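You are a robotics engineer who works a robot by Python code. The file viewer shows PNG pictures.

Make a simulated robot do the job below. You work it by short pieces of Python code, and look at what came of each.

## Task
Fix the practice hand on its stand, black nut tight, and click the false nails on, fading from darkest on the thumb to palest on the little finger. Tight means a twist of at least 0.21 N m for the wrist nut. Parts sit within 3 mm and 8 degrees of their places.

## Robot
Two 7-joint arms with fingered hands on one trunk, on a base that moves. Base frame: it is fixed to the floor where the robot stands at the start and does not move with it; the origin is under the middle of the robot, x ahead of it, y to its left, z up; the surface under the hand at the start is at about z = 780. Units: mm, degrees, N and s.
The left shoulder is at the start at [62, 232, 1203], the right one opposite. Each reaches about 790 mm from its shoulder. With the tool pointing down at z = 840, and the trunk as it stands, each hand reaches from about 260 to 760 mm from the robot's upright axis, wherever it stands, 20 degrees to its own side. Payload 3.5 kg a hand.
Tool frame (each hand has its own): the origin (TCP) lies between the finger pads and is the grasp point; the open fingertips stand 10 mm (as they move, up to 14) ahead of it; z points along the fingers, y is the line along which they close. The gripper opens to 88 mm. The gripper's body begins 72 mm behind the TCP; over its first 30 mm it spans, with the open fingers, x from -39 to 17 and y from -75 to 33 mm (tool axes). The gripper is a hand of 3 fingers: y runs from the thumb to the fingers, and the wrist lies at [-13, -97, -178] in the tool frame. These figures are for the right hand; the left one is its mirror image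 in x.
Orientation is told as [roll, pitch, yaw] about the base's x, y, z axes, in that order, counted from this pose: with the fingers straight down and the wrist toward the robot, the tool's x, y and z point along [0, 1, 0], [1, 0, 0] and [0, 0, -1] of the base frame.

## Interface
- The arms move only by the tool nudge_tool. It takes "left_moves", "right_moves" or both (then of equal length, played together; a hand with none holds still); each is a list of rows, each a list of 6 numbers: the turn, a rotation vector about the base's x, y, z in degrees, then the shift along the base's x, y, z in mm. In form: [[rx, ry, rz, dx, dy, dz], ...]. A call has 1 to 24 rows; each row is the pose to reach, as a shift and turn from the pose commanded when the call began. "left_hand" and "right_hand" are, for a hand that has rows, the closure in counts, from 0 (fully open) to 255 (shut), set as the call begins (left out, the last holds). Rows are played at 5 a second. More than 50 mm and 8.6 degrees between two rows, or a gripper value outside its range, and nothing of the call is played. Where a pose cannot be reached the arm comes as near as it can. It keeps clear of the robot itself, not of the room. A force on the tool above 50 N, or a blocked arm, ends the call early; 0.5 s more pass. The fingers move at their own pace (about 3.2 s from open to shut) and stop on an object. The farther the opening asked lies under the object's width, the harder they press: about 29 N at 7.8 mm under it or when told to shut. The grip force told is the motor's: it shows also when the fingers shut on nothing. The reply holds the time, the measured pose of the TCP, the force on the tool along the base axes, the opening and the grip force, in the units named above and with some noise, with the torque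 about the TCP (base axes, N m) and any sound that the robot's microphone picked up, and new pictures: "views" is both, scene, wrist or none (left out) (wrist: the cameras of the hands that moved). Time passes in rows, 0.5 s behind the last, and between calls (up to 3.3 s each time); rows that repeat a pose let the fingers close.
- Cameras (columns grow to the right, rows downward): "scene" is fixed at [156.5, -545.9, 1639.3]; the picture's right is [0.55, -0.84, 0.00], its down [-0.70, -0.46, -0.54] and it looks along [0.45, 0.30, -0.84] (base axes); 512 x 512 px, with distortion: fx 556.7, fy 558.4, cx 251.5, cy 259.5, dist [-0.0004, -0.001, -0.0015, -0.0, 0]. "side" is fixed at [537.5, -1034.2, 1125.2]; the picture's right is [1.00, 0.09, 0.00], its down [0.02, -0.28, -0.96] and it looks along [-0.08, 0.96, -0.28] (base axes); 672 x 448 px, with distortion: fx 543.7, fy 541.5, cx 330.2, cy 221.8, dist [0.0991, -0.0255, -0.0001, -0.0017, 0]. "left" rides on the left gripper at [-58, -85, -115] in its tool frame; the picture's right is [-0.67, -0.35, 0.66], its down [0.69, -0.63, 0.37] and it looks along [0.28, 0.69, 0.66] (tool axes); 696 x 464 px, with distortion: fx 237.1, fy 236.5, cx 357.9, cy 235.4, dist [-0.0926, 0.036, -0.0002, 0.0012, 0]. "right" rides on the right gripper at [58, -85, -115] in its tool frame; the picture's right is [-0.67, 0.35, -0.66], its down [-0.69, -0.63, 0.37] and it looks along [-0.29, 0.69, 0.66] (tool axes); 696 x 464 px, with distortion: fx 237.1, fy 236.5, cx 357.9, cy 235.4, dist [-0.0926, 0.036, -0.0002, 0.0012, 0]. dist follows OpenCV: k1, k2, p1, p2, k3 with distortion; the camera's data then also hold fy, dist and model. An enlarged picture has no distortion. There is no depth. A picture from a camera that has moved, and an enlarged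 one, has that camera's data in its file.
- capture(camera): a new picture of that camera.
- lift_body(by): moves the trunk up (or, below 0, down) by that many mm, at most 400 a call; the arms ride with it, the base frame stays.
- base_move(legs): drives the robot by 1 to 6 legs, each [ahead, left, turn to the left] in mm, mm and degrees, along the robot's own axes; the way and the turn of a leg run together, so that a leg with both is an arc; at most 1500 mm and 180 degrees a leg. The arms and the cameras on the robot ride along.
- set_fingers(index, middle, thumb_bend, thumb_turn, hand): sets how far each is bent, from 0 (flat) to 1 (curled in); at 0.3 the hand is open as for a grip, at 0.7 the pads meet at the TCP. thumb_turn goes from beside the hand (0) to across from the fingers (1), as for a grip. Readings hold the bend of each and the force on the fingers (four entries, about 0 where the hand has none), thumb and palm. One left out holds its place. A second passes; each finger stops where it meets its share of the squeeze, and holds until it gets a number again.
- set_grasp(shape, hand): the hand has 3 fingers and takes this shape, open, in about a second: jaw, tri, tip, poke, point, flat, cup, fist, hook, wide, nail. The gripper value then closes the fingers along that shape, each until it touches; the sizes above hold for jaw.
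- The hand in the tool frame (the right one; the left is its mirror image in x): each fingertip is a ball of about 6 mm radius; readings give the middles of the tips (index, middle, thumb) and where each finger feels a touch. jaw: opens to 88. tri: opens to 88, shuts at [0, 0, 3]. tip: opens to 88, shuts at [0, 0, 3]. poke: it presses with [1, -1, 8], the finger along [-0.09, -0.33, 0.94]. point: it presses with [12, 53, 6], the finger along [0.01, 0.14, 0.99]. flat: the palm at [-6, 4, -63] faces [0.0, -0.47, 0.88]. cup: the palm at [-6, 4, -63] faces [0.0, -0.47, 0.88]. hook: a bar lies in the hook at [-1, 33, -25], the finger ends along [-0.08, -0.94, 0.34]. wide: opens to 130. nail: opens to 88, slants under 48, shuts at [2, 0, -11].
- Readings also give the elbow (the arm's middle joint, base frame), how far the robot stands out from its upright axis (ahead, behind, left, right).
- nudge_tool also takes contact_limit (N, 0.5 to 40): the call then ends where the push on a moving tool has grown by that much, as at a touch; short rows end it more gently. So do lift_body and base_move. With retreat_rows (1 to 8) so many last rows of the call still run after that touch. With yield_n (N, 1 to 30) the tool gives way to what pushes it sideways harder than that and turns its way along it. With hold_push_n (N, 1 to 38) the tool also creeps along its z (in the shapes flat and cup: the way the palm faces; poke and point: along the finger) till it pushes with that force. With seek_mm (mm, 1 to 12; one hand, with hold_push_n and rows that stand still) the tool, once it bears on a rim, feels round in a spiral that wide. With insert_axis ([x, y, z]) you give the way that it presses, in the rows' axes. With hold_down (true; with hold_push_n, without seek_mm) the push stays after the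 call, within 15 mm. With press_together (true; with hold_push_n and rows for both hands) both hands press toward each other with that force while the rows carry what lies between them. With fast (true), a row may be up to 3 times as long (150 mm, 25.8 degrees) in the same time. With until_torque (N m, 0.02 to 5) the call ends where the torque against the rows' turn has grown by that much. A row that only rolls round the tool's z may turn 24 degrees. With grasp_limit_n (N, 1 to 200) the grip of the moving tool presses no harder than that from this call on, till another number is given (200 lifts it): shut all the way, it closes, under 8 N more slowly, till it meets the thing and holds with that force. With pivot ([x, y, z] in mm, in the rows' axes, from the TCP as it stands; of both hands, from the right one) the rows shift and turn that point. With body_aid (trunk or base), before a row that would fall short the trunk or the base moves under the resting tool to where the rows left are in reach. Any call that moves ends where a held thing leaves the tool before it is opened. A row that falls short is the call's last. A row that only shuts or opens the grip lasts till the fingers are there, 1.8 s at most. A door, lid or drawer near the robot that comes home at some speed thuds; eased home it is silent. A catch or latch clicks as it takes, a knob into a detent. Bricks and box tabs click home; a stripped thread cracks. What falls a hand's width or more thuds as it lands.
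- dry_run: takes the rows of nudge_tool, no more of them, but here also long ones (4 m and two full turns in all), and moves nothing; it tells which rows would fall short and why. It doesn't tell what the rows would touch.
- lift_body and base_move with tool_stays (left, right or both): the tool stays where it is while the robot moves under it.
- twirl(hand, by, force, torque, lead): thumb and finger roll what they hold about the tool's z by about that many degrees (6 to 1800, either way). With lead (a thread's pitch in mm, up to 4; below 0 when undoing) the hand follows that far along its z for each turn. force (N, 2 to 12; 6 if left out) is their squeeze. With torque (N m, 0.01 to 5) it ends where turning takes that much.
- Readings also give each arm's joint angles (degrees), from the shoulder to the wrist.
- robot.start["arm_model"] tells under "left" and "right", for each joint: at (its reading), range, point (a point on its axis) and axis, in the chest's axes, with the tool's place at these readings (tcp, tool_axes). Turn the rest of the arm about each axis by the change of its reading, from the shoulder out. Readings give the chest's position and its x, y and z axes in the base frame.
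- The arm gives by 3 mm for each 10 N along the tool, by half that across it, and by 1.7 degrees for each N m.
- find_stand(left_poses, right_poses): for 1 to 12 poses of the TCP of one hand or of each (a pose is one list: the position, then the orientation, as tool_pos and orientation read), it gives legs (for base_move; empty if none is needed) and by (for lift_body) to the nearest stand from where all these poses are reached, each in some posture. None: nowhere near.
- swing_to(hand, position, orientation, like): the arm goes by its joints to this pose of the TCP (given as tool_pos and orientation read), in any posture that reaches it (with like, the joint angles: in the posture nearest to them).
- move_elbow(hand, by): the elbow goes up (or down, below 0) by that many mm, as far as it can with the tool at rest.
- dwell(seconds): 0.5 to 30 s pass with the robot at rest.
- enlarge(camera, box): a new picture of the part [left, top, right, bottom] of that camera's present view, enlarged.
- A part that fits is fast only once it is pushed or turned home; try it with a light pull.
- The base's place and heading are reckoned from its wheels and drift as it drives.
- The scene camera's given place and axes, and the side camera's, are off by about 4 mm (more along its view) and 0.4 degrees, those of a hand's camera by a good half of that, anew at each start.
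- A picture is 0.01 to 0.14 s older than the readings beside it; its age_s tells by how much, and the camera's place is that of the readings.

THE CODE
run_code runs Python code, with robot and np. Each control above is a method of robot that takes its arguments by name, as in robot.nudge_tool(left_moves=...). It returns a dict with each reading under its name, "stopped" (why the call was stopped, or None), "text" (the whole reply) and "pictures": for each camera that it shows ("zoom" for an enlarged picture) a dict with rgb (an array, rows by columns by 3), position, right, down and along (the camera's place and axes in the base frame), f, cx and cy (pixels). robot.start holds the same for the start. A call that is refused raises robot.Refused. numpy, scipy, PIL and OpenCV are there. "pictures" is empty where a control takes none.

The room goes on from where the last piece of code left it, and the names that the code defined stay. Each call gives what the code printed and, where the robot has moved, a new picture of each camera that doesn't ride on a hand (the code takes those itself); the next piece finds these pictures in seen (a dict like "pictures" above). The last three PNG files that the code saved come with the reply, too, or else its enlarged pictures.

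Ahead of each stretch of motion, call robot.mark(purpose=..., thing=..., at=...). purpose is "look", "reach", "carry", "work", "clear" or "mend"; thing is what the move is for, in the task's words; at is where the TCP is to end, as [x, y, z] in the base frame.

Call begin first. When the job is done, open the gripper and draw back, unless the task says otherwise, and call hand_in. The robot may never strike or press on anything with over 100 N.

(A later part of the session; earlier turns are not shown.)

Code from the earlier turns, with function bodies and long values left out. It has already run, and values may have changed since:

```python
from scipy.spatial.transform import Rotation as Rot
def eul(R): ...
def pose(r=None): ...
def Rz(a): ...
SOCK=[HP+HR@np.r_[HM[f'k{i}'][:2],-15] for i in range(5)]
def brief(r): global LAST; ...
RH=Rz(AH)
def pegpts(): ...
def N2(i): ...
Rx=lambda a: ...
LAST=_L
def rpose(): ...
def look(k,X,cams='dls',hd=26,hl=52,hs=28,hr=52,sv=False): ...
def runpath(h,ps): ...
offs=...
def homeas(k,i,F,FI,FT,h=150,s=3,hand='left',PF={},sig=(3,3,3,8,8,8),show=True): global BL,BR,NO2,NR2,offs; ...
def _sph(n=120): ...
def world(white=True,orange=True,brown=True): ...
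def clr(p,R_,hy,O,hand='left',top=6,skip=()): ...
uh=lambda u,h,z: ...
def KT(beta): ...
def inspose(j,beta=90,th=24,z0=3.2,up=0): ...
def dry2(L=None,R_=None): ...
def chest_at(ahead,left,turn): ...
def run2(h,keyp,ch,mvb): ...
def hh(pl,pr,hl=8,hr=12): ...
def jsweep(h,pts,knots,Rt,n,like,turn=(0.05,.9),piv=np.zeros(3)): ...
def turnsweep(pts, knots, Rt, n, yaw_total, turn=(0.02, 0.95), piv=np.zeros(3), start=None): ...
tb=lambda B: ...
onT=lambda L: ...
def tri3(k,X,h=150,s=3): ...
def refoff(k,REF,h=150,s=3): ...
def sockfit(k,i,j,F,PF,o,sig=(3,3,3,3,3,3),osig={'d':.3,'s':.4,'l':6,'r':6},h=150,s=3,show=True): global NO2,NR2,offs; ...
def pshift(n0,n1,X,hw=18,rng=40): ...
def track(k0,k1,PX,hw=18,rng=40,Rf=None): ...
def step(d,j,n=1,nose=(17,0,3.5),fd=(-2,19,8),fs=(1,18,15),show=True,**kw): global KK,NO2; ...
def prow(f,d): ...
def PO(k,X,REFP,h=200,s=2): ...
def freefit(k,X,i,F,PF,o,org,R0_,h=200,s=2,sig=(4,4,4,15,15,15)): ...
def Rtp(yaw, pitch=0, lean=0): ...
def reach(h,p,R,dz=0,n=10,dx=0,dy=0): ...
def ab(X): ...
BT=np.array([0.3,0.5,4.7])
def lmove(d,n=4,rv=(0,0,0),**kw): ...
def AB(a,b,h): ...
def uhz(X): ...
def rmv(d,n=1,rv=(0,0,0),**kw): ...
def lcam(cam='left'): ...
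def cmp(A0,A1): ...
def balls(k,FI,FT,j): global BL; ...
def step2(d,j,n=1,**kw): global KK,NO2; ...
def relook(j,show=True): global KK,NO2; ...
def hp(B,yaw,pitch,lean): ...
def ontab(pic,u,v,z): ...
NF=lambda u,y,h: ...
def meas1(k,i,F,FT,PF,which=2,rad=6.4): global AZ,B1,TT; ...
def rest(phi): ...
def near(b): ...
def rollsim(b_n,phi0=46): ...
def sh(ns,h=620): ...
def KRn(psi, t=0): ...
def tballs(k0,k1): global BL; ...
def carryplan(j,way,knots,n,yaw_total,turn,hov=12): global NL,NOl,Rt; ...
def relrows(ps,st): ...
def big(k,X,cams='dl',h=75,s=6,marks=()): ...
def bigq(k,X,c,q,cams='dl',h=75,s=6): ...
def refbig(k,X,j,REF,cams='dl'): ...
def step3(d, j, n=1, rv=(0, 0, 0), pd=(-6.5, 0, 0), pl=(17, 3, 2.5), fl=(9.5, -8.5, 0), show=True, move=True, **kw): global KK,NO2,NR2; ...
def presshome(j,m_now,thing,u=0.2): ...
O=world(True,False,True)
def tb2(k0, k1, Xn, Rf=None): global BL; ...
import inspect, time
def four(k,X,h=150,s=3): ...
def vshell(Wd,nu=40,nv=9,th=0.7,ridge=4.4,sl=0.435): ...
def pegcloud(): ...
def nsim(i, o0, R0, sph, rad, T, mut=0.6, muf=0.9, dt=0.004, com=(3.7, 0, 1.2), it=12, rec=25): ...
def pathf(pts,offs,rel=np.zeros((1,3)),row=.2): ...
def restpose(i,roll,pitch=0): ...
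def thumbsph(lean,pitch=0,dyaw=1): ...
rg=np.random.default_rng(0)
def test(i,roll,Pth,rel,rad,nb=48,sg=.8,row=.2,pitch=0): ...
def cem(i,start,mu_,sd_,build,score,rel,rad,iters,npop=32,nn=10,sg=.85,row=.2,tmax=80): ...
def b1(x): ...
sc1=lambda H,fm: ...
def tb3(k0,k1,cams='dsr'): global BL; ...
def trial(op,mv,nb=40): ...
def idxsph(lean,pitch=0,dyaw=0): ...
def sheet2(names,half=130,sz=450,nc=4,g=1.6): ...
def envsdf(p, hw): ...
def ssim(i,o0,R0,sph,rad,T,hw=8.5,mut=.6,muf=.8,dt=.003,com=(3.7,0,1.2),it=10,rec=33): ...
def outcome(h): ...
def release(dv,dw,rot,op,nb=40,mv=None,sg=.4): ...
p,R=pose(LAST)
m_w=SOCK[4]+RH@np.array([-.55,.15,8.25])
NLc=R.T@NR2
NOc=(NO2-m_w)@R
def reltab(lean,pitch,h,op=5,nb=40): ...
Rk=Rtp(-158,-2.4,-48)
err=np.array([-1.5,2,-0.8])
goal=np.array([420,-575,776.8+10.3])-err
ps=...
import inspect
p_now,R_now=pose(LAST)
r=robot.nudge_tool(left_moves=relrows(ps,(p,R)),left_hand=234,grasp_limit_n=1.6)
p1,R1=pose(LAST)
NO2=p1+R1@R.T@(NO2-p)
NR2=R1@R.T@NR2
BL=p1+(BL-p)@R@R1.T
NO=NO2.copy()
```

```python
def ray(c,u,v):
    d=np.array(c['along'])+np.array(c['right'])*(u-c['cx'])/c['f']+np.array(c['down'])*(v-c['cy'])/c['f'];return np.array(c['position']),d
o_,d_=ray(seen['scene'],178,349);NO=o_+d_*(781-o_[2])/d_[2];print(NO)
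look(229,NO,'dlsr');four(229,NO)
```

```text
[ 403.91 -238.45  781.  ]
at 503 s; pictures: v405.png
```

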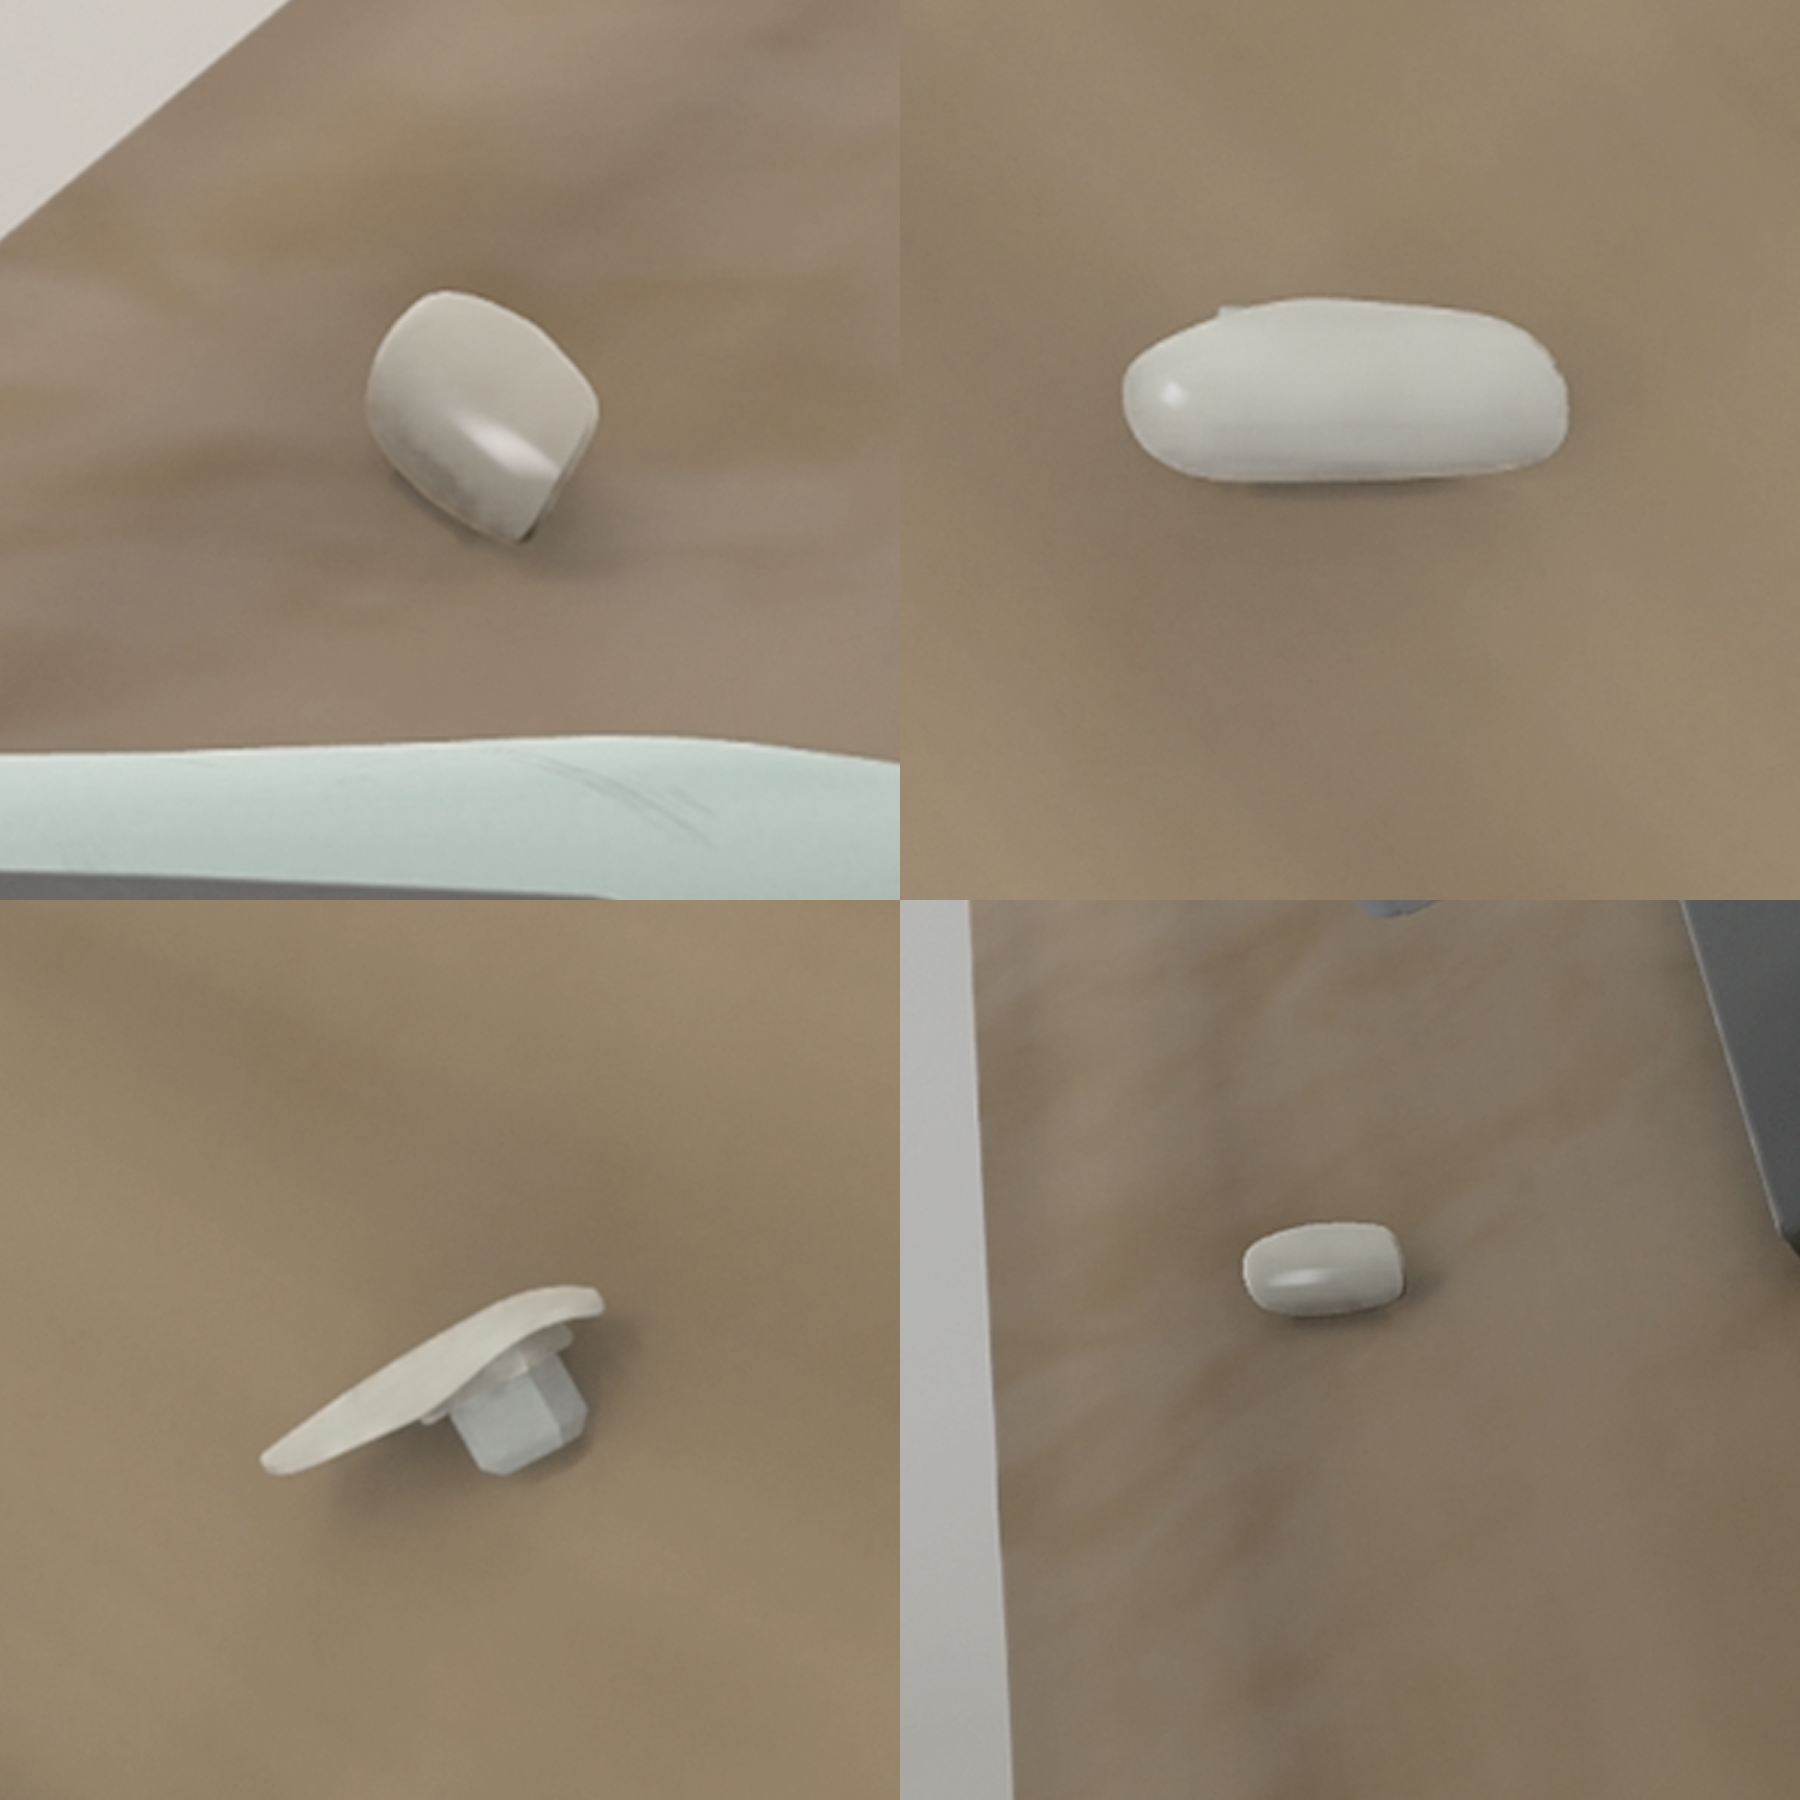

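```python
OFF0={'d':(-0.6,1.2),'s':(0,1.5),'l':(-5,12),'r':(-11,-36)}
NO2=np.array([406,-241,781.5]);NR2=Rz(125)@Rx(-54)
F={'d':[(445,291),(405,312),(375,355),(366,405),(385,460),(440,507),(515,541),(560,480),(598,410),(570,362),(530,320),(485,299)],
's':[(1123,390),(1140,355),(1190,328),(1310,298),(1400,305),(1490,316),(1540,345),(1566,400),(1555,452),(1480,472),(1350,480),(1220,480),(1150,452)],
'l':[(262,1458),(320,1412),(400,1360),(480,1313),(550,1288),(595,1290),(603,1308),(290,1473),(360,1447)],
'r':[(1243,1272),(1258,1242),(1330,1222),(1385,1226),(1403,1275),(1380,1305),(1310,1315),(1260,1305)]}
PF={'l':[(462,1438),(482,1470),(502,1474),(540,1457),(582,1432),(586,1408),(572,1378)]}
homeas(229,1,F,None,None,PF=PF,sig=(4,4,4,10,10,15))
e=Rot.from_matrix(NR2).as_euler('xyz',degrees=True);print(NO2,e,offs);AZ=e[2]
print((NO2+pegpts()@NR2.T)[:,2].min(),(NO2+N2(1)@NR2.T)[:,2].min())
```

```text
nail [-1.46 -2.46 -2.54  2.82  2.56  0.12] peg tip [-1.73 -2.16 -8.53] cost 159.6 {'d229_n': [-0.8, 0.9], 's229_n': [1.1, 1.1], 'l229_n': [21.3, -5.8], 'r229_n': [-7.6, -19.8]}
nail in left tool [-93.45  67.28  72.02] [-45.84  -2.14 -43.29]
nail in right tool [107.75  82.78 331.96] [ -4.31 158.2  -46.08]
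[ 409.7  -240.19  782.  ] [-51.21   1.61 123.  ] {'d229_n': array([-0.8 ,  0.89]), 's229_n': array([1.1 , 1.11]), 'l229_n': array([21.32, -5.8 ]), 'r229_n': array([ -7.56, -19.76])}
777.1972840279633 777.4027243586938
at 503 s; pictures: v406.png
```

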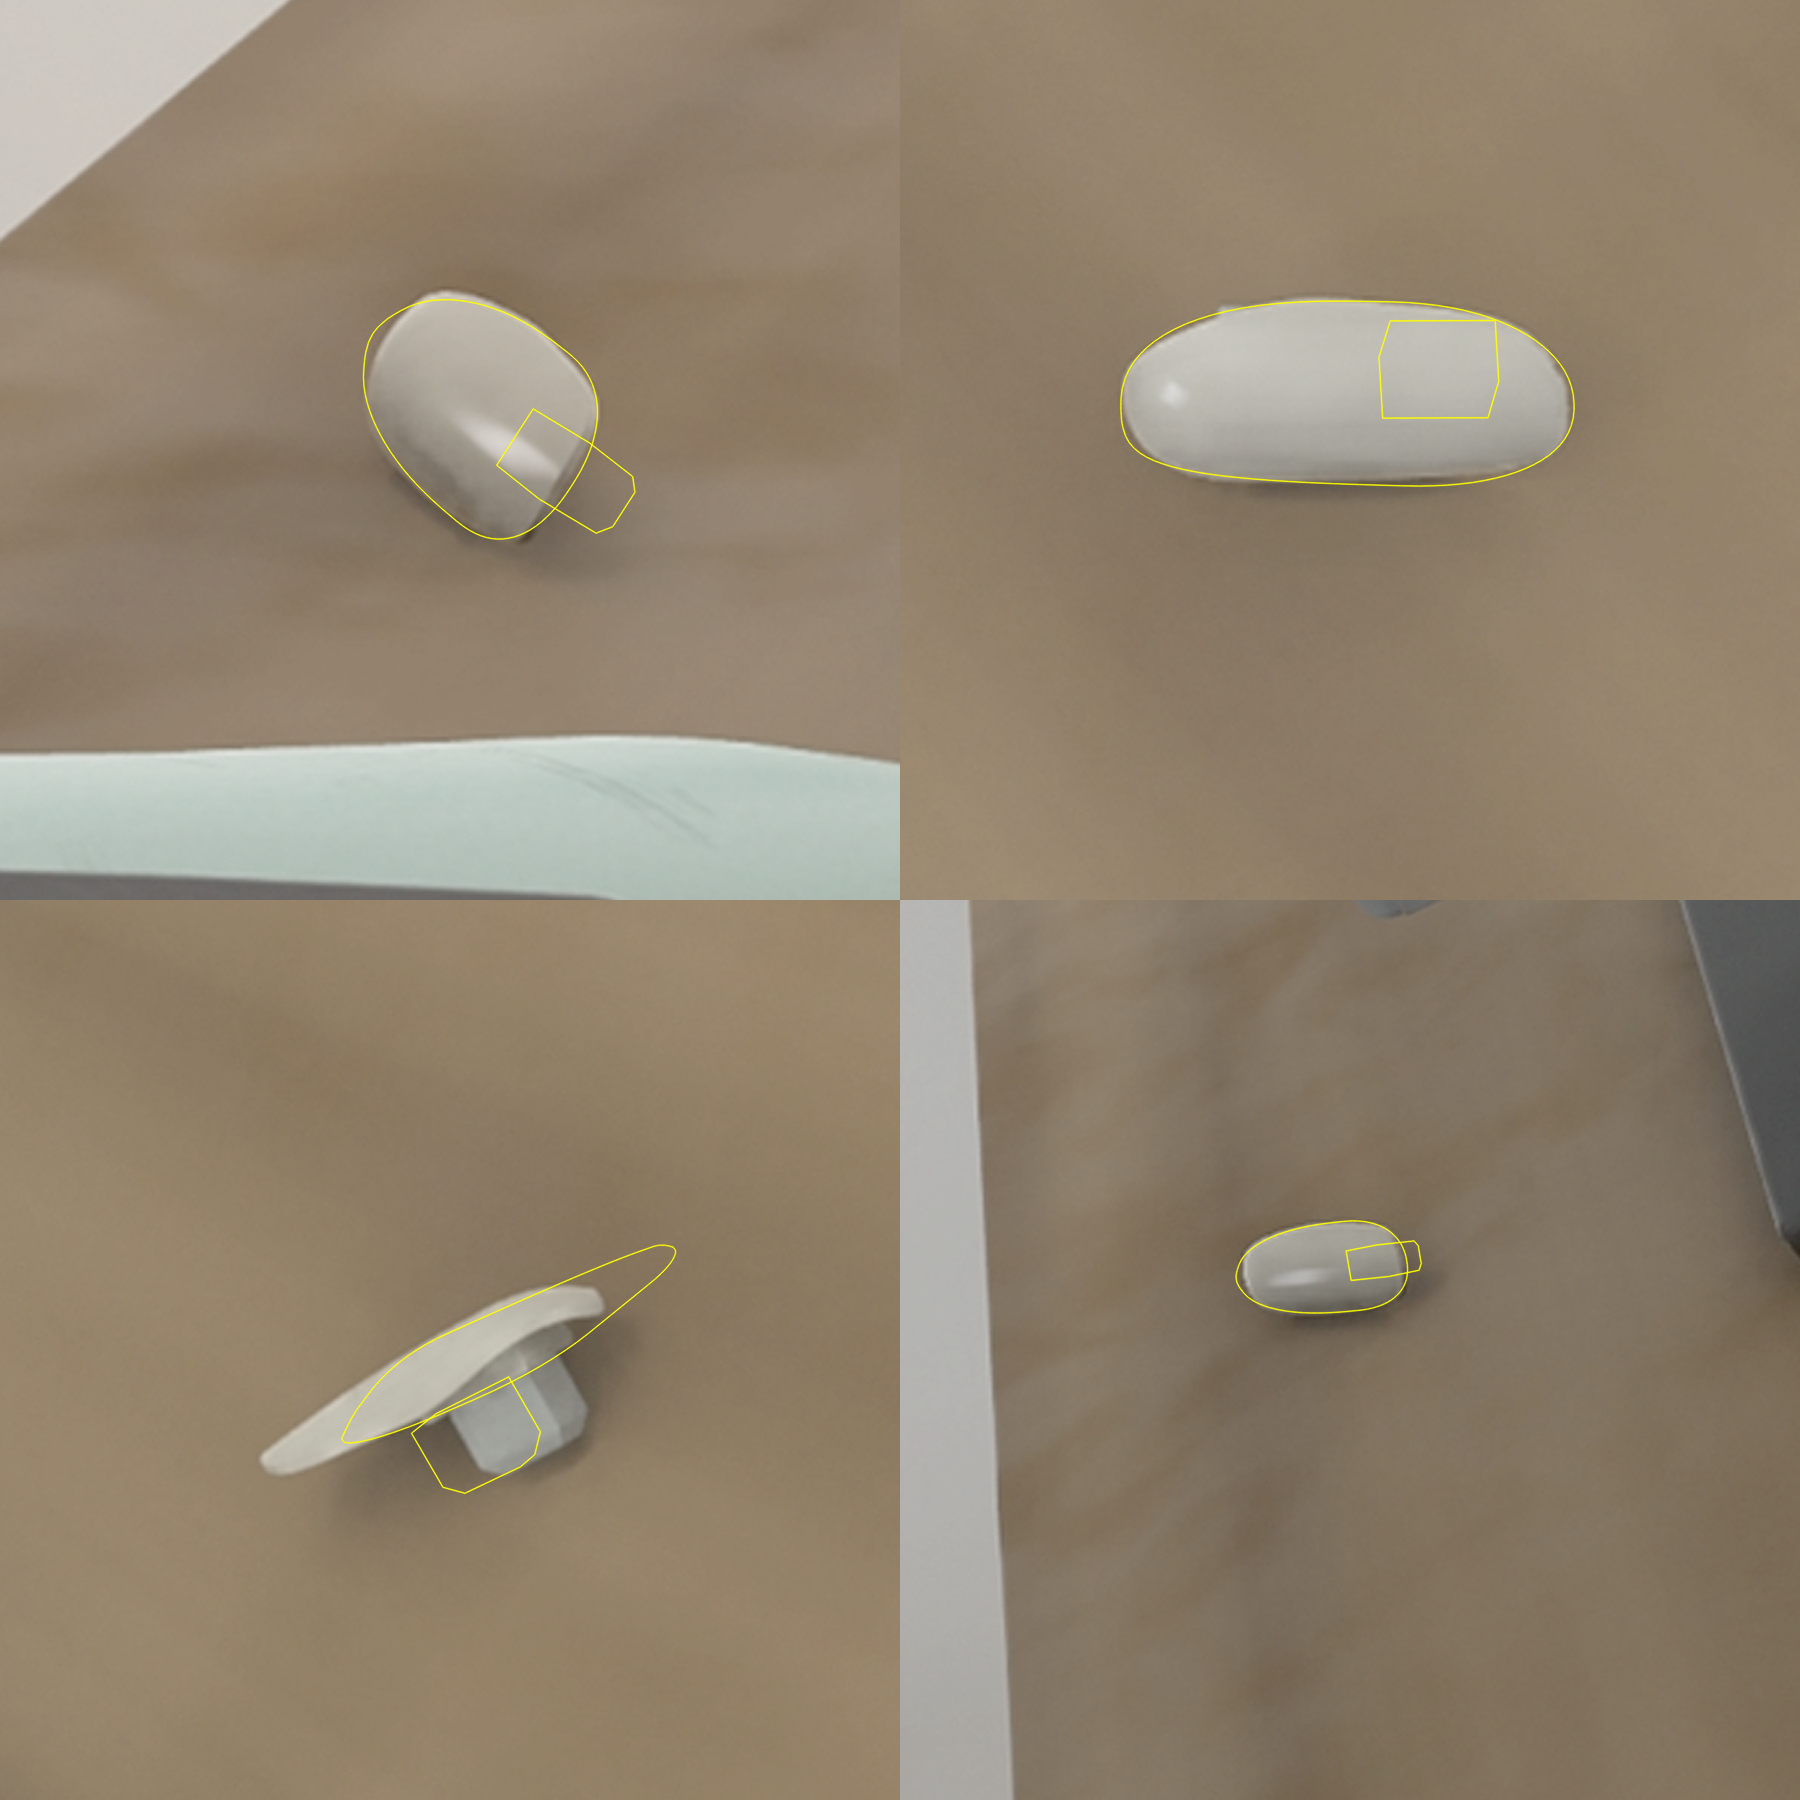

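```python
NO2=np.array([402,-231,781.5]);NR2=Rz(-56)@Rx(54)
homeas(229,1,F,None,None,PF=PF,sig=(4,4,4,10,10,15))
e=Rot.from_matrix(NR2).as_euler('xyz',degrees=True);print(NO2,e,offs);AZ=e[2]
print((NO2+pegpts()@NR2.T)[:,2].min(),(NO2+N2(1)@NR2.T)[:,2].min())
```

```text
nail [ 2.19  1.18 -0.71  1.15 -0.83  0.96] peg tip [ 2.28  1.3  -6.7 ] cost 15.2 {'d229_n': [-1.2, 1.3], 's229_n': [0.6, 0.9], 'l229_n': [-1.6, 6.7], 'r229_n': [-7.1, -19.5]}
nail in left tool [-100.65   61.6    68.75] [ -1.66  61.08 124.29]
nail in right tool [112.89  80.3  339.85] [150.17   4.77  21.81]
[ 404.28 -232.11  782.04] [ 55.16  -1.27 -56.11] {'d229_n': array([-1.19,  1.32]), 's229_n': array([0.57, 0.93]), 'l229_n': array([-1.62,  6.65]), 'r229_n': array([ -7.14, -19.49])}
777.5358314672769 777.4617486801147
at 503 s; pictures: v407.png
```

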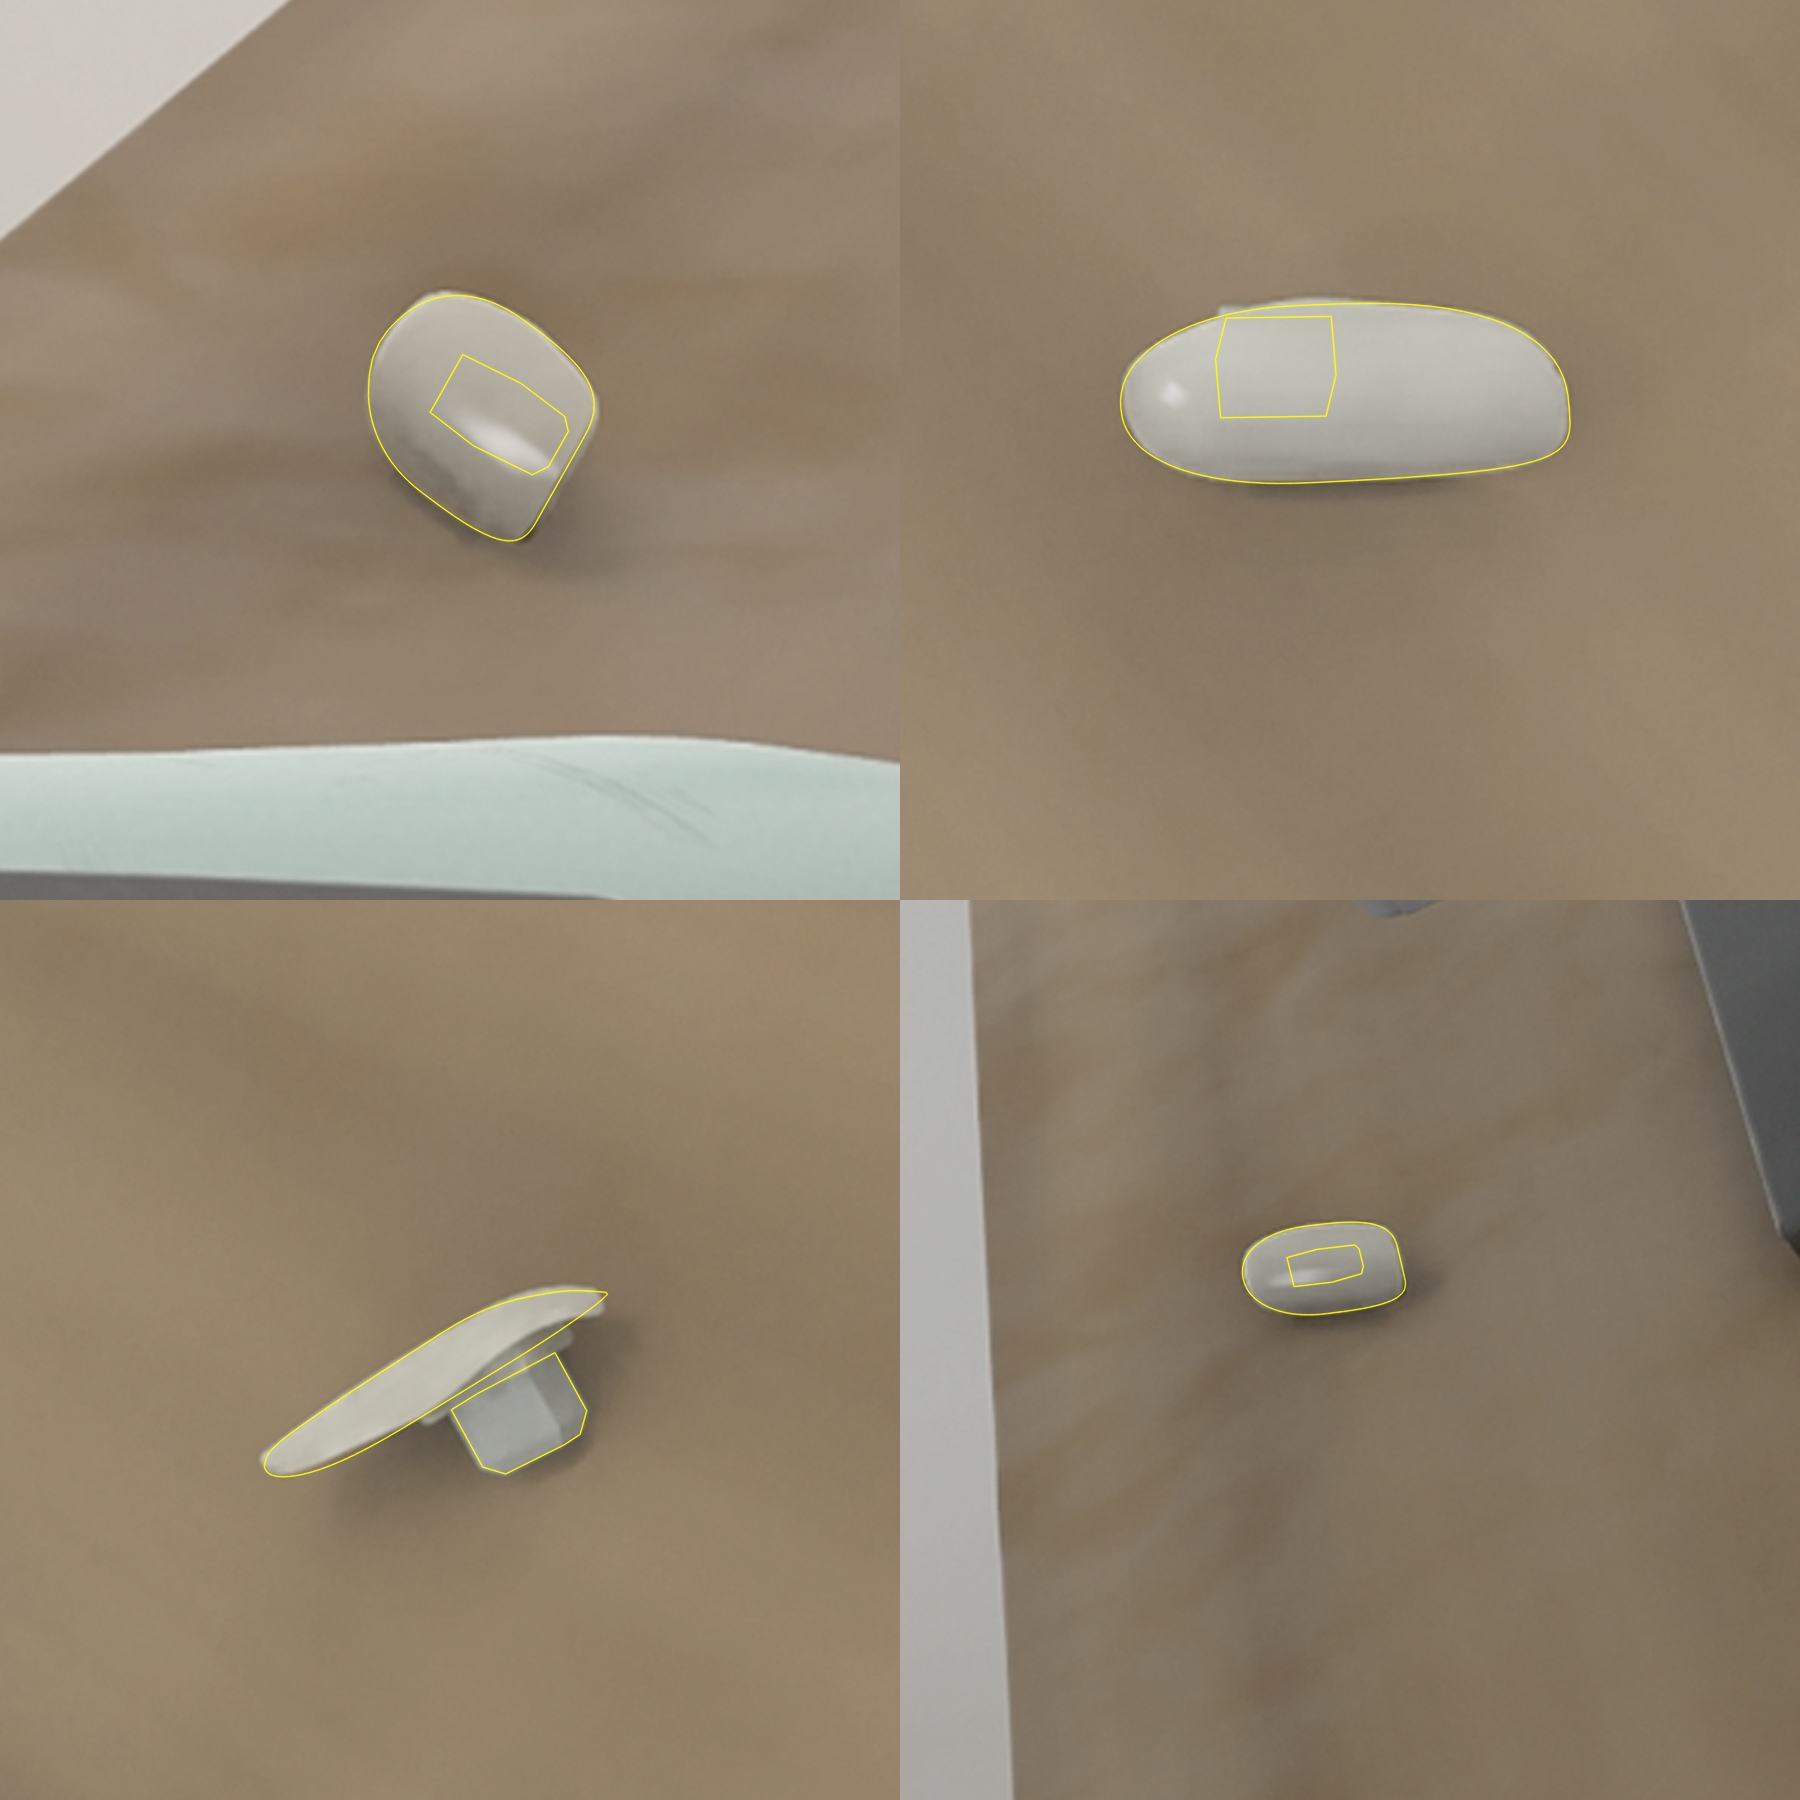

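```python
TT=777.5;OFF0={'d':(-1.2,1.3),'s':(0.6,0.9),'l':(-5,10),'r':(-7,-19.5)}
for az in [-56,-37,60,80,100,120,140,162,180,200,220,240]:
  for lean in (-50,-35):
    Rk=Rtp(az+90.7,-2.4,lean);pk=np.r_[NO2[:2],TT+8.4]-Rk@BT
    print(az,lean,clr(pk,Rk,17,O,top=2,skip=('table',)),reach('left',pk,Rk,n=5))
for lean in (-50,-35):
    Rk=Rtp(-37-90,-2.4,lean);pk=np.r_[NO2[:2],TT+8.4]-Rk@BT
    print('rev',lean,clr(pk,Rk,17,O,top=2,skip=('table',)),reach('left',pk,Rk,n=5))
for lean in (-20,0,20):
    Rk=Rtp(72,-2.4,lean);pk=SOCK[4]+[0,0,12]
    print('rev ins',lean,reach('left',pk,Rk,n=8))
```

```text
-10, 73, -23, -140, 97] mg1 el[166, -231, 951] wr[395, -399, 908]', 'q[14, -22, -10, 73, 49, 140, 170] mg1 el[166, -231, 951] wr[395, -399, 908]']
-56 -35 [(-7.8, 'i2', 'f1'), (-7.3, 'palm', 'f1')] ['q[100, -1, -146, 89, 126, -79, 159] mg1 el[391, -285, 1213] wr[373, -369, 938]', 'q[5, -22, -13, 88, -28, -126, 90] mg1 el[128, -218, 944] wr[373, -369, 938]', 'q[9, -10, -25, 89, 62, 149, 171] mg1 el[164, -172, 929] wr[373, -369, 938]']
-37 -50 [(-7.5, 'm2', 'f2'), (-7.3, 'palm', 'f1')] ['q[88, 2, -143, 63, 155, -106, 150] mg4 el[397, -259, 1157] wr[450, -393, 909]', 'q[78, 11, -121, 64, -126, 126, -102] mg26 el[411, -208, 1125] wr[450, -393, 908]', 'q[65, 16, -99, 64, 143, -157, -171] mg1 el[401, -166, 1078] wr[450, -393, 908]']
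-37 -35 [(-7.7, 'palm', 'f1'), (-7.3, 'i2', 'f2')] ['q[97, 3, -146, 81, 142, -82, 158] mg1 el[402, -268, 1206] wr[419, -372, 938]', 'q[15, -22, -5, 80, -8, -149, 119] mg1 el[170, -230, 951] wr[419, -372, 938]', 'q[15, -18, -9, 80, 47, 158, 171] mg1 el[178, -215, 946] wr[419, -372, 938]']
60 -50 [(-7.7, 'thenar', 'f3'), (-2.7, 'wrist', 'phand')] ['q[77, 36, -135, 65, -35, 91, -64] mg12 el[440, -82, 1156] wr[558, -167, 908]', 'q[41, 40, -58, 65, -114, 125, -51] mg39 el[363, -3, 1040] wr[558, -167, 908]', 'q[79, 34, -139, 65, -157, -90, 167] mg5 el[442, -91, 1160] wr[558, -167, 908]']
60 -35 [(-7.9, 'thenar', 'f2'), (-5.6, 'thenar', 'f3')] ['q[85, 34, -138, 75, -35, 76, -44] mg9 el[448, -101, 1191] wr[541, -200, 938]', 'q[79, -22, 127, 75, -49, -128, 155] mg1 el[335, -306, 1108] wr[541, -200, 938]']
80 -50 [(0.0, 'thenar', 'cap3'), (2.0, 'thenar', 'pink')] ['q[74, 46, -131, 76, -21, 74, -54] mg16 el[433, -28, 1165] wr[527, -119, 908]', 'q[81, 39, -146, 76, -143, -76, 158] mg1 el[444, -67, 1179] wr[527, -118, 908]', 'q[26, 42, -40, 76, 145, -114, -136] mg19 el[310, 39, 1012] wr[527, -119, 908]']
80 -35 [(-2.4, 'thenar', 'pink'), (-2.4, 'thenar', 'cap3')] ['q[83, 43, -136, 83, -23, 64, -34] mg11 el[445, -55, 1196] wr[522, -156, 938]', 'q[34, 47, -53, 83, -108, 105, -11] mg56 el[340, 41, 1042] wr[522, -156, 938]', 'q[26, 39, -37, 82, 135, -121, -115] mg29 el[310, 27, 1006] wr[522, -156, 938]']
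100 -50 [(18.6, 'thenar', 'cap3'), (19.4, 'thenar', 'pink')] ['q[70, 56, -126, 88, -6, 56, -48] mg21 el[416, 22, 1168] wr[481, -83, 908]', 'q[9, 32, -15, 87, 130, -113, -123] mg34 el[226, 37, 964] wr[481, -83, 908]']
100 -35 [(7.1, 'thenar', 'pink'), (11.7, 'thenar', 'cap3')] ['q[80, 51, -133, 92, -9, 48, -27] mg14 el[434, -11, 1198] wr[489, -120, 938]', 'q[16, 40, -27, 91, -122, 106, 3] mg42 el[264, 52, 990] wr[489, -120, 938]']
120 -50 [(32.0, 'tj', 'cap2'), (32.7, 't1', 'cap2')] ['q[60, 64, -116, 99, 12, 37, -49] mg31 el[385, 71, 1158] wr[425, -66, 908]', 'q[4, -8, 29, 98, 163, 158, -51] mg1 el[145, -131, 920] wr[425, -66, 908]', 'q[2, 44, -25, 98, -97, 73, 9] mg46 el[203, 95, 995] wr[425, -66, 908]']
120 -35 [(24.3, 'thenar', 'orange'), (24.7, 'thenar', 'pink')] ['q[74, 60, -127, 101, 8, 30, -26] mg20 el[415, 34, 1192] wr[445, -98, 938]', 'q[4, -2, 18, 100, 163, 155, -32] mg1 el[159, -106, 919] wr[445, -98, 938]', 'q[2, 28, -10, 100, 111, -105, -98] mg44 el[189, 31, 951] wr[445, -98, 938]']
140 -50 [(39.1, 'tj', 'cap2'), (39.6, 't1', 'cap2')] ['q[33, 69, -86, 109, 24, 15, -51] mg35 el[314, 125, 1114] wr[367, -69, 908]', 'q[-2, 52, -34, 108, -87, 37, 31] mg36 el[188, 126, 1021] wr[367, -69, 909]']
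140 -35 [(33.3, 'mj0', 'cap2'), (34.1, 'tj', 'cap2')] ['q[55, 68, -106, 110, 22, 10, -26] mg34 el[369, 91, 1158] wr[397, -92, 938]', 'q[3, -20, 33, 109, 154, 148, -28] mg3 el[125, -186, 932] wr[397, -92, 938]', 'q[9, 58, -43, 110, 103, -42, -101] mg34 el[243, 126, 1045] wr[397, -92, 938]']
162 -50 [(42.9, 'mj0', 'cap2'), (44.7, 'm1', 'cap2')] ['q[62, 58, -130, 116, 99, 59, -125] mg17 el[395, 48, 1142] wr[309, -95, 908]', 'q[-22, 8, -2, 115, -135, 63, 34] mg29 el[31, -28, 941] wr[309, -95, 908]', 'q[-1, 56, -48, 116, 12, -10, -35] mg28 el[193, 136, 1034] wr[309, -95, 908]', 'q[-7, 51, -39, 116, -140, 14, 100] mg24 el[161, 127, 1016] wr[309, -95, 908]']
162 -35 [(35.4, 'mj0', 'cap2'), (36.7, 'm1', 'cap2')] ['q[76, 55, -139, 117, 109, 48, -107] mg8 el[423, 14, 1188] wr[345, -105, 938]', 'q[-15, 21, -10, 117, 75, -69, -81] mg27 el[88, 25, 945] wr[345, -105, 938]', 'q[28, 68, -77, 118, -2, -16, 12] mg26 el[302, 128, 1102] wr[345, -105, 938]']
180 -50 [(41.2, 'mj', 'cap1'), (43.2, 'm2', 'cap1')] ['q[61, 50, -131, 120, 109, 85, -138] mg16 el[403, 15, 1118] wr[271, -131, 908]', 'q[-7, 48, -46, 120, 145, 30, 170] mg2 el[156, 115, 1003] wr[271, -131, 908]', 'q[-7, 48, -46, 120, -20, -30, 5] mg24 el[156, 115, 1003] wr[271, -131, 908]']
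180 -35 [(34.6, 'mj', 'cap1'), (35.7, 'm2', 'cap1')] ['q[75, 49, -140, 122, 121, 71, -116] mg7 el[430, -13, 1171] wr[308, -129, 938]', 'q[-20, 12, -10, 121, -160, 61, 78] mg4 el[44, -17, 940] wr[308, -129, 938]', 'q[-8, 43, -34, 122, 30, -39, -29] mg22 el[147, 102, 991] wr[308, -129, 938]']
200 -50 [(32.3, 'mj', 'cap1'), (34.3, 'm2', 'cap1')] ['q[25, 51, -86, 121, -17, -84, 64] mg23 el[289, 76, 1024] wr[245, -183, 908]', 'q[-28, 6, -21, 119, 161, 31, 120] mg3 el[-4, -45, 951] wr[245, -183, 909]', 'q[-30, 0, -18, 118, 6, -30, -60] mg23 el[-17, -73, 954] wr[245, -183, 908]']
200 -35 [(25.5, 'mj', 'cap1'), (27.0, 'm2', 'cap1')] ['q[34, 57, -90, 125, -5, -73, 69] mg19 el[325, 84, 1067] wr[279, -168, 938]', 'q[-24, 7, -16, 123, 22, -52, -44] mg21 el[21, -42, 942] wr[279, -168, 938]']
220 -50 [(23.0, 'mj', 'cap1'), (25.2, 'm2', 'cap1')] ['q[12, 37, -71, 116, -11, -100, 63] mg28 el[229, 41, 967] wr[237, -240, 908]', 'q[47, 38, -108, 116, 113, 128, -163] mg9 el[368, -20, 1038] wr[237, -240, 908]']
220 -35 [(16.9, 'mj', 'cap1'), (19.1, 'm2', 'cap1')] ['q[25, 47, -79, 123, 6, -96, 77] mg21 el[292, 61, 1014] wr[265, -215, 938]', 'q[40, 48, -96, 123, 129, 103, -150] mg21 el[349, 36, 1049] wr[265, -215, 938]', 'q[-30, -20, -12, 120, 0, -45, -47] mg3 el[-18, -174, 967] wr[265, -215, 938]']
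240 -50 [(15.1, 'mj', 'cap1'), (16.7, 'm2', 'cap1')] ['q[9, 23, -61, 109, -7, -117, 70] mg35 el[196, -16, 935] wr[250, -297, 908]', 'q[73, 17, -128, 108, 151, 141, -130] mg13 el[415, -169, 1106] wr[250, -297, 908]', 'q[-9, 9, -43, 108, 93, 90, 170] mg2 el[92, -57, 922] wr[250, -297, 908]']
240 -35 [(11.2, 'm2', 'cap1'), (11.8, 'm2', 'red')] ['q[15, 34, -65, 118, 11, -114, 83] mg26 el[243, 21, 963] wr[267, -264, 938]', 'q[-10, 12, -38, 116, 112, 86, 171] mg1 el[92, -37, 925] wr[267, -264, 938]']
rev -50 [(39.9, 'tj', 'cap2'), (40.4, 't1', 'cap2')] ['q[28, 69, -80, 110, 21, 12, -47] mg34 el[300, 130, 1104] wr[361, -71, 908]', 'q[-9, 43, -23, 108, -101, 47, 33] mg36 el[148, 104, 992] wr[361, -71, 908]', 'q[-12, 33, -14, 108, 101, -61, -119] mg36 el[117, 70, 966] wr[361, -71, 908]', 'q[32, 69, -85, 110, -139, -13, 127] mg25 el[310, 127, 1111] wr[361, -71, 908]']
rev -35 [(33.6, 'mj0', 'cap2'), (35.0, 'tj', 'cap2')] ['q[52, 69, -102, 111, 21, 7, -24] mg33 el[360, 98, 1151] wr[391, -92, 938]', 'q[6, 56, -39, 110, -103, 44, 60] mg34 el[229, 124, 1035] wr[391, -92, 938]', 'q[3, 52, -34, 110, 98, -50, -96] mg34 el[213, 117, 1020] wr[391, -92, 938]']
rev ins -20 ['q[105, 22, -146, 87, -85, 77, -60] mg1 el[436, -194, 1279] wr[509, -302, 1024]', 'q[30, -22, 17, 87, -15, -143, 117] mg1 el[231, -246, 975] wr[509, -302, 1024]', 'q[28, -15, 8, 87, 44, 163, 170] mg1 el[242, -215, 962] wr[509, -302, 1024]', 'q[101, 28, -137, 87, 133, -87, 171] mg1 el[445, -161, 1265] wr[509, -302, 1024]']
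rev ins 0 ['q[109, 24, -146, 103, -105, 67, -22] mg1 el[434, -188, 1300] wr[450, -284, 1030]', 'q[16, -20, 4, 102, -16, -128, 117] mg3 el[182, -221, 949] wr[450, -284, 1030]', 'q[16, -13, -2, 102, 71, 140, -159] mg10 el[195, -189, 939] wr[450, -284, 1030]']
rev ins 20 ['q[59, 49, -87, 115, 162, 139, -56] mg2 el[409, 2, 1120] wr[393, -264, 1015]', 'q[88, 42, -121, 114, -159, 106, -16] mg5 el[450, -76, 1224] wr[393, -265, 1015]', 'q[3, -22, -2, 113, -28, -102, 114] mg1 el[121, -211, 941] wr[393, -264, 1015]', 'q[16, 22, -33, 114, 49, -159, -171] mg1 el[244, -29, 946] wr[393, -264, 1015]']
at 503 s; pictures: none, as the robot has not moved
```

```python
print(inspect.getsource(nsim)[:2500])
def fsph(R,which,t):
    # spheres of one fingertip in base axes for tool orientation R; t = inward slant of the last link
    t=np.radians(t)
    if which=='t':
        loc=np.array([[0,0,0],[0,0,-6],[0,0,-12]])@Rx(-np.degrees(t)).T;nl=np.array([[3,-4.3,7.3],[-3,-4.3,7.3],[0,-4.3,7.6]])@Rx(20-np.degrees(t)).T
        return np.r_[loc,nl]@R.T,[6.3,6.3,6.3,.6,.6,.6]
    loc=np.array([[0,0,0],[0,0,-6],[0,0,-12]])@Rx(np.degrees(t)).T;nl=np.array([[2.5,3.6,5.8],[-2.5,3.6,5.8],[0,3.6,6]])@Rx(np.degrees(t)-25).T
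    return np.r_[loc,nl]@R.T,[5.75,5.75,5.75,.6,.6,.6]
print(fsph(np.eye(3),'t',12)[0],fsph(np.eye(3),'i',17)[0])
def circ(r_,h,a0,a1,n,c=(1,0)):
    a=np.radians(np.linspace(a0,a1,n));return np.c_[c[0]+r_*np.cos(a),c[1]+r_*np.sin(a),np.full(n,h)]
t0=time.time()
for dirn in (1,-1):
  rel,rad=fsph(Rz(-AZ)@Rtp(-125,-2.4,-28),'t',12)
  for r_ in (16,19):
    for h in (10,11.5):
        Pth=circ(r_,h,-45,128,11) if dirn>0 else circ(r_,h,40,-175,13)
        H,fm,of=test(1,55,Pth,rel,rad,nb=32,sg=.8)
        az=np.degrees(np.unwrap(np.radians(H[:,:,5]),axis=0))[-1];ro=H[-1,:,3]
        print(dirn,r_,h,'side',(abs(ro-55)<10).mean(),'up',(abs(ro)<10).mean(),'other',(abs(ro+55)<10).mean(),'flip',(abs(ro)>100).mean(),'az',np.percentile(az,[5,25,50,75,95]).round(),'pos',H[-1,:,:2].mean(0).round(1),round(time.time()-t0))
```

```text
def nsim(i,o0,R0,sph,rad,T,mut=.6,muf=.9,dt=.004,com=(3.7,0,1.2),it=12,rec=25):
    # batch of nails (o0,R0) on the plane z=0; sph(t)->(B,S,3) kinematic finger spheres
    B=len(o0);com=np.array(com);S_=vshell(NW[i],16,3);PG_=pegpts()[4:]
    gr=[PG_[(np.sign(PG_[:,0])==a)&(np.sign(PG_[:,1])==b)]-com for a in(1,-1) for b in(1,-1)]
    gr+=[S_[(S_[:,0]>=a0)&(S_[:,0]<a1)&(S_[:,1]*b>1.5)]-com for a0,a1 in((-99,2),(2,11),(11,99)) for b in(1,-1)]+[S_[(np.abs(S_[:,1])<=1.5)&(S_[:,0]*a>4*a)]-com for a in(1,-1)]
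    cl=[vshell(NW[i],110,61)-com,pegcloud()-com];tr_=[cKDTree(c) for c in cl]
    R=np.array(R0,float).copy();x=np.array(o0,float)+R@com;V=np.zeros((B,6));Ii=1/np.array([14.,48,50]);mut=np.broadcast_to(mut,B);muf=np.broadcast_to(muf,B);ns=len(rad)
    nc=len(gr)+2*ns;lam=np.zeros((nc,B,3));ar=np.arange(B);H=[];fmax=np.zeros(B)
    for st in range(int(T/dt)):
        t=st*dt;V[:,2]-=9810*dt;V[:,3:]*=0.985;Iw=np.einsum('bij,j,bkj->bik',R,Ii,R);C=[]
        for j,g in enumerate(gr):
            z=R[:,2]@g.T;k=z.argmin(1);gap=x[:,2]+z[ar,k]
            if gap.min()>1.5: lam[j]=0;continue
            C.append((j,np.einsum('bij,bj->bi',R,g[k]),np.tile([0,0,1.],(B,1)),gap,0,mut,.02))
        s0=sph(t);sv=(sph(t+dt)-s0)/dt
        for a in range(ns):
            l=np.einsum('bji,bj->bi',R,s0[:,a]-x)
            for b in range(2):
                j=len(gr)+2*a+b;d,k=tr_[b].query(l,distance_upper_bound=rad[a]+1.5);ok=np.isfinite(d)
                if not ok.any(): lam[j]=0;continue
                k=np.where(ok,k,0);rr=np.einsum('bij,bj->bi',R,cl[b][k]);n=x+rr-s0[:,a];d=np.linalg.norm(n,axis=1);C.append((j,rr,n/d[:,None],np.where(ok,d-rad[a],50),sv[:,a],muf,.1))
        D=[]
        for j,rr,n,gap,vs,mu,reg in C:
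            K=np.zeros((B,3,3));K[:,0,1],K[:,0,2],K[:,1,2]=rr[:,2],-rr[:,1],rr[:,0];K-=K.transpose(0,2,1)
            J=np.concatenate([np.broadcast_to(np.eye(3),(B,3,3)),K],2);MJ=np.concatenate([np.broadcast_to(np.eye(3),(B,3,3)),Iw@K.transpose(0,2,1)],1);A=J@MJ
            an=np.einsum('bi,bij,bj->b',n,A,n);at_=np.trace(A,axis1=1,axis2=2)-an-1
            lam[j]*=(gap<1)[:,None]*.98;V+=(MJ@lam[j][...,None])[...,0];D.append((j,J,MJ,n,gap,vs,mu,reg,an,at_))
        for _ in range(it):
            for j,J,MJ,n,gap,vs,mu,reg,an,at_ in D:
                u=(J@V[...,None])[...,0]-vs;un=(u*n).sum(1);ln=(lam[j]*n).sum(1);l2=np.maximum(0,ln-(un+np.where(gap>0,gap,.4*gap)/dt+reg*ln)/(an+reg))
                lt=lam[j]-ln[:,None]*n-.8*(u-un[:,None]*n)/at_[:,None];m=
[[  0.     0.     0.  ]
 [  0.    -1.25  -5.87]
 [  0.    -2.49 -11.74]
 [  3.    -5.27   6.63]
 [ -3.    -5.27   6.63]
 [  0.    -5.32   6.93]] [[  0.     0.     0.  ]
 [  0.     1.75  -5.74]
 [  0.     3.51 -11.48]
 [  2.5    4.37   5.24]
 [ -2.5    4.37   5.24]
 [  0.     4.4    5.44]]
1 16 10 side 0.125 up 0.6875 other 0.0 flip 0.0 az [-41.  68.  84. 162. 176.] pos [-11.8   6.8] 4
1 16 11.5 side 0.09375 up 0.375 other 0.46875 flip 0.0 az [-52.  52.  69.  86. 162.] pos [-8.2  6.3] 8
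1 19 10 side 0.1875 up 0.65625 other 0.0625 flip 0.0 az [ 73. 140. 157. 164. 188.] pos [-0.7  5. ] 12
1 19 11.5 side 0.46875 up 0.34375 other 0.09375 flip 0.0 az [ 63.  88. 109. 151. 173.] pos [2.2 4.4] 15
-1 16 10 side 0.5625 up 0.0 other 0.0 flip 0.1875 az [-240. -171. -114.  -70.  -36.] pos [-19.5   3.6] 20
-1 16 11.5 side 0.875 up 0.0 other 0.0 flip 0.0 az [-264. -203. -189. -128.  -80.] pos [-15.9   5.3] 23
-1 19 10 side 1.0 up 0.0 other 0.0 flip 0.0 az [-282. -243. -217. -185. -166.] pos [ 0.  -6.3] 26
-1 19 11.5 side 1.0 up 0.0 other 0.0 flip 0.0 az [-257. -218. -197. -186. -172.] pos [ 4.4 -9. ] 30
at 503 s; pictures: none, as the robot has not moved
```

```python
def buildS(x,n=12):
    f=np.linspace(0,1,n);kn=np.linspace(0,1,5);r_=np.interp(f,kn,x[:5]);h=np.maximum(np.interp(f,kn,x[5:10]),9.6);a=np.radians(-45+(x[10]+45)*f)
    Q=np.c_[1+r_*np.cos(a),r_*np.sin(a),h];er=np.array([np.cos(a[-1]),np.sin(a[-1]),0]);et=np.array([-er[1],er[0],0])
    return np.r_[Q,[Q[-1]+er*3+et*x[11]+[0,0,1.5],Q[-1]+er*5.5+et*x[11]*1.5+[0,0,5]]]
def scoreS(H,fm):
    az=np.degrees(np.unwrap(np.radians(H[:,:,5]),axis=0))[-1];ro=H[-1,:,3];pi_=H[-1,:,4]
    win=lambda a,b:np.clip(1-np.maximum(a-az,az-b)/40,0,1).clip(0,1)
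    return (abs(ro)<10)*(.3+.7*win(168,225))+(abs(ro-55)<10)*(.3+.45*win(150,205))+(abs(ro+55)<10)*(.3+.45*win(187,245))-1.5*(abs(ro)>100)-.3*(fm>.3)
relS,radS=fsph(Rz(-AZ)@Rtp(-130,-2.4,-32),'t',12)
muS,sdS=cem(1,restpose(1,55),np.array([19,19,19,19,19,10,10,10,10,10,150,0.]),np.array([1.2]*5+[.7]*5+[12,1.]),buildS,scoreS,relS,radS,6,npop=24,nn=8,tmax=60)
print(muS,sdS)
```

```text
0 0.69 0.56 0.72 7
1 0.53 0.53 0.63 14
2 0.57 0.58 0.71 21
3 0.66 0.62 0.69 27
4 0.79 0.72 0.78 34
5 0.91 0.74 0.95 40
[ 18.95  20.69  18.8   18.45  18.67  10.1   10.01   8.71   9.06  10.11 158.41  -0.05] [0.86 0.74 0.93 0.67 0.92 0.65 0.48 0.57 0.52 0.39 6.25 0.78]
at 503 s; pictures: none, as the robot has not moved
```

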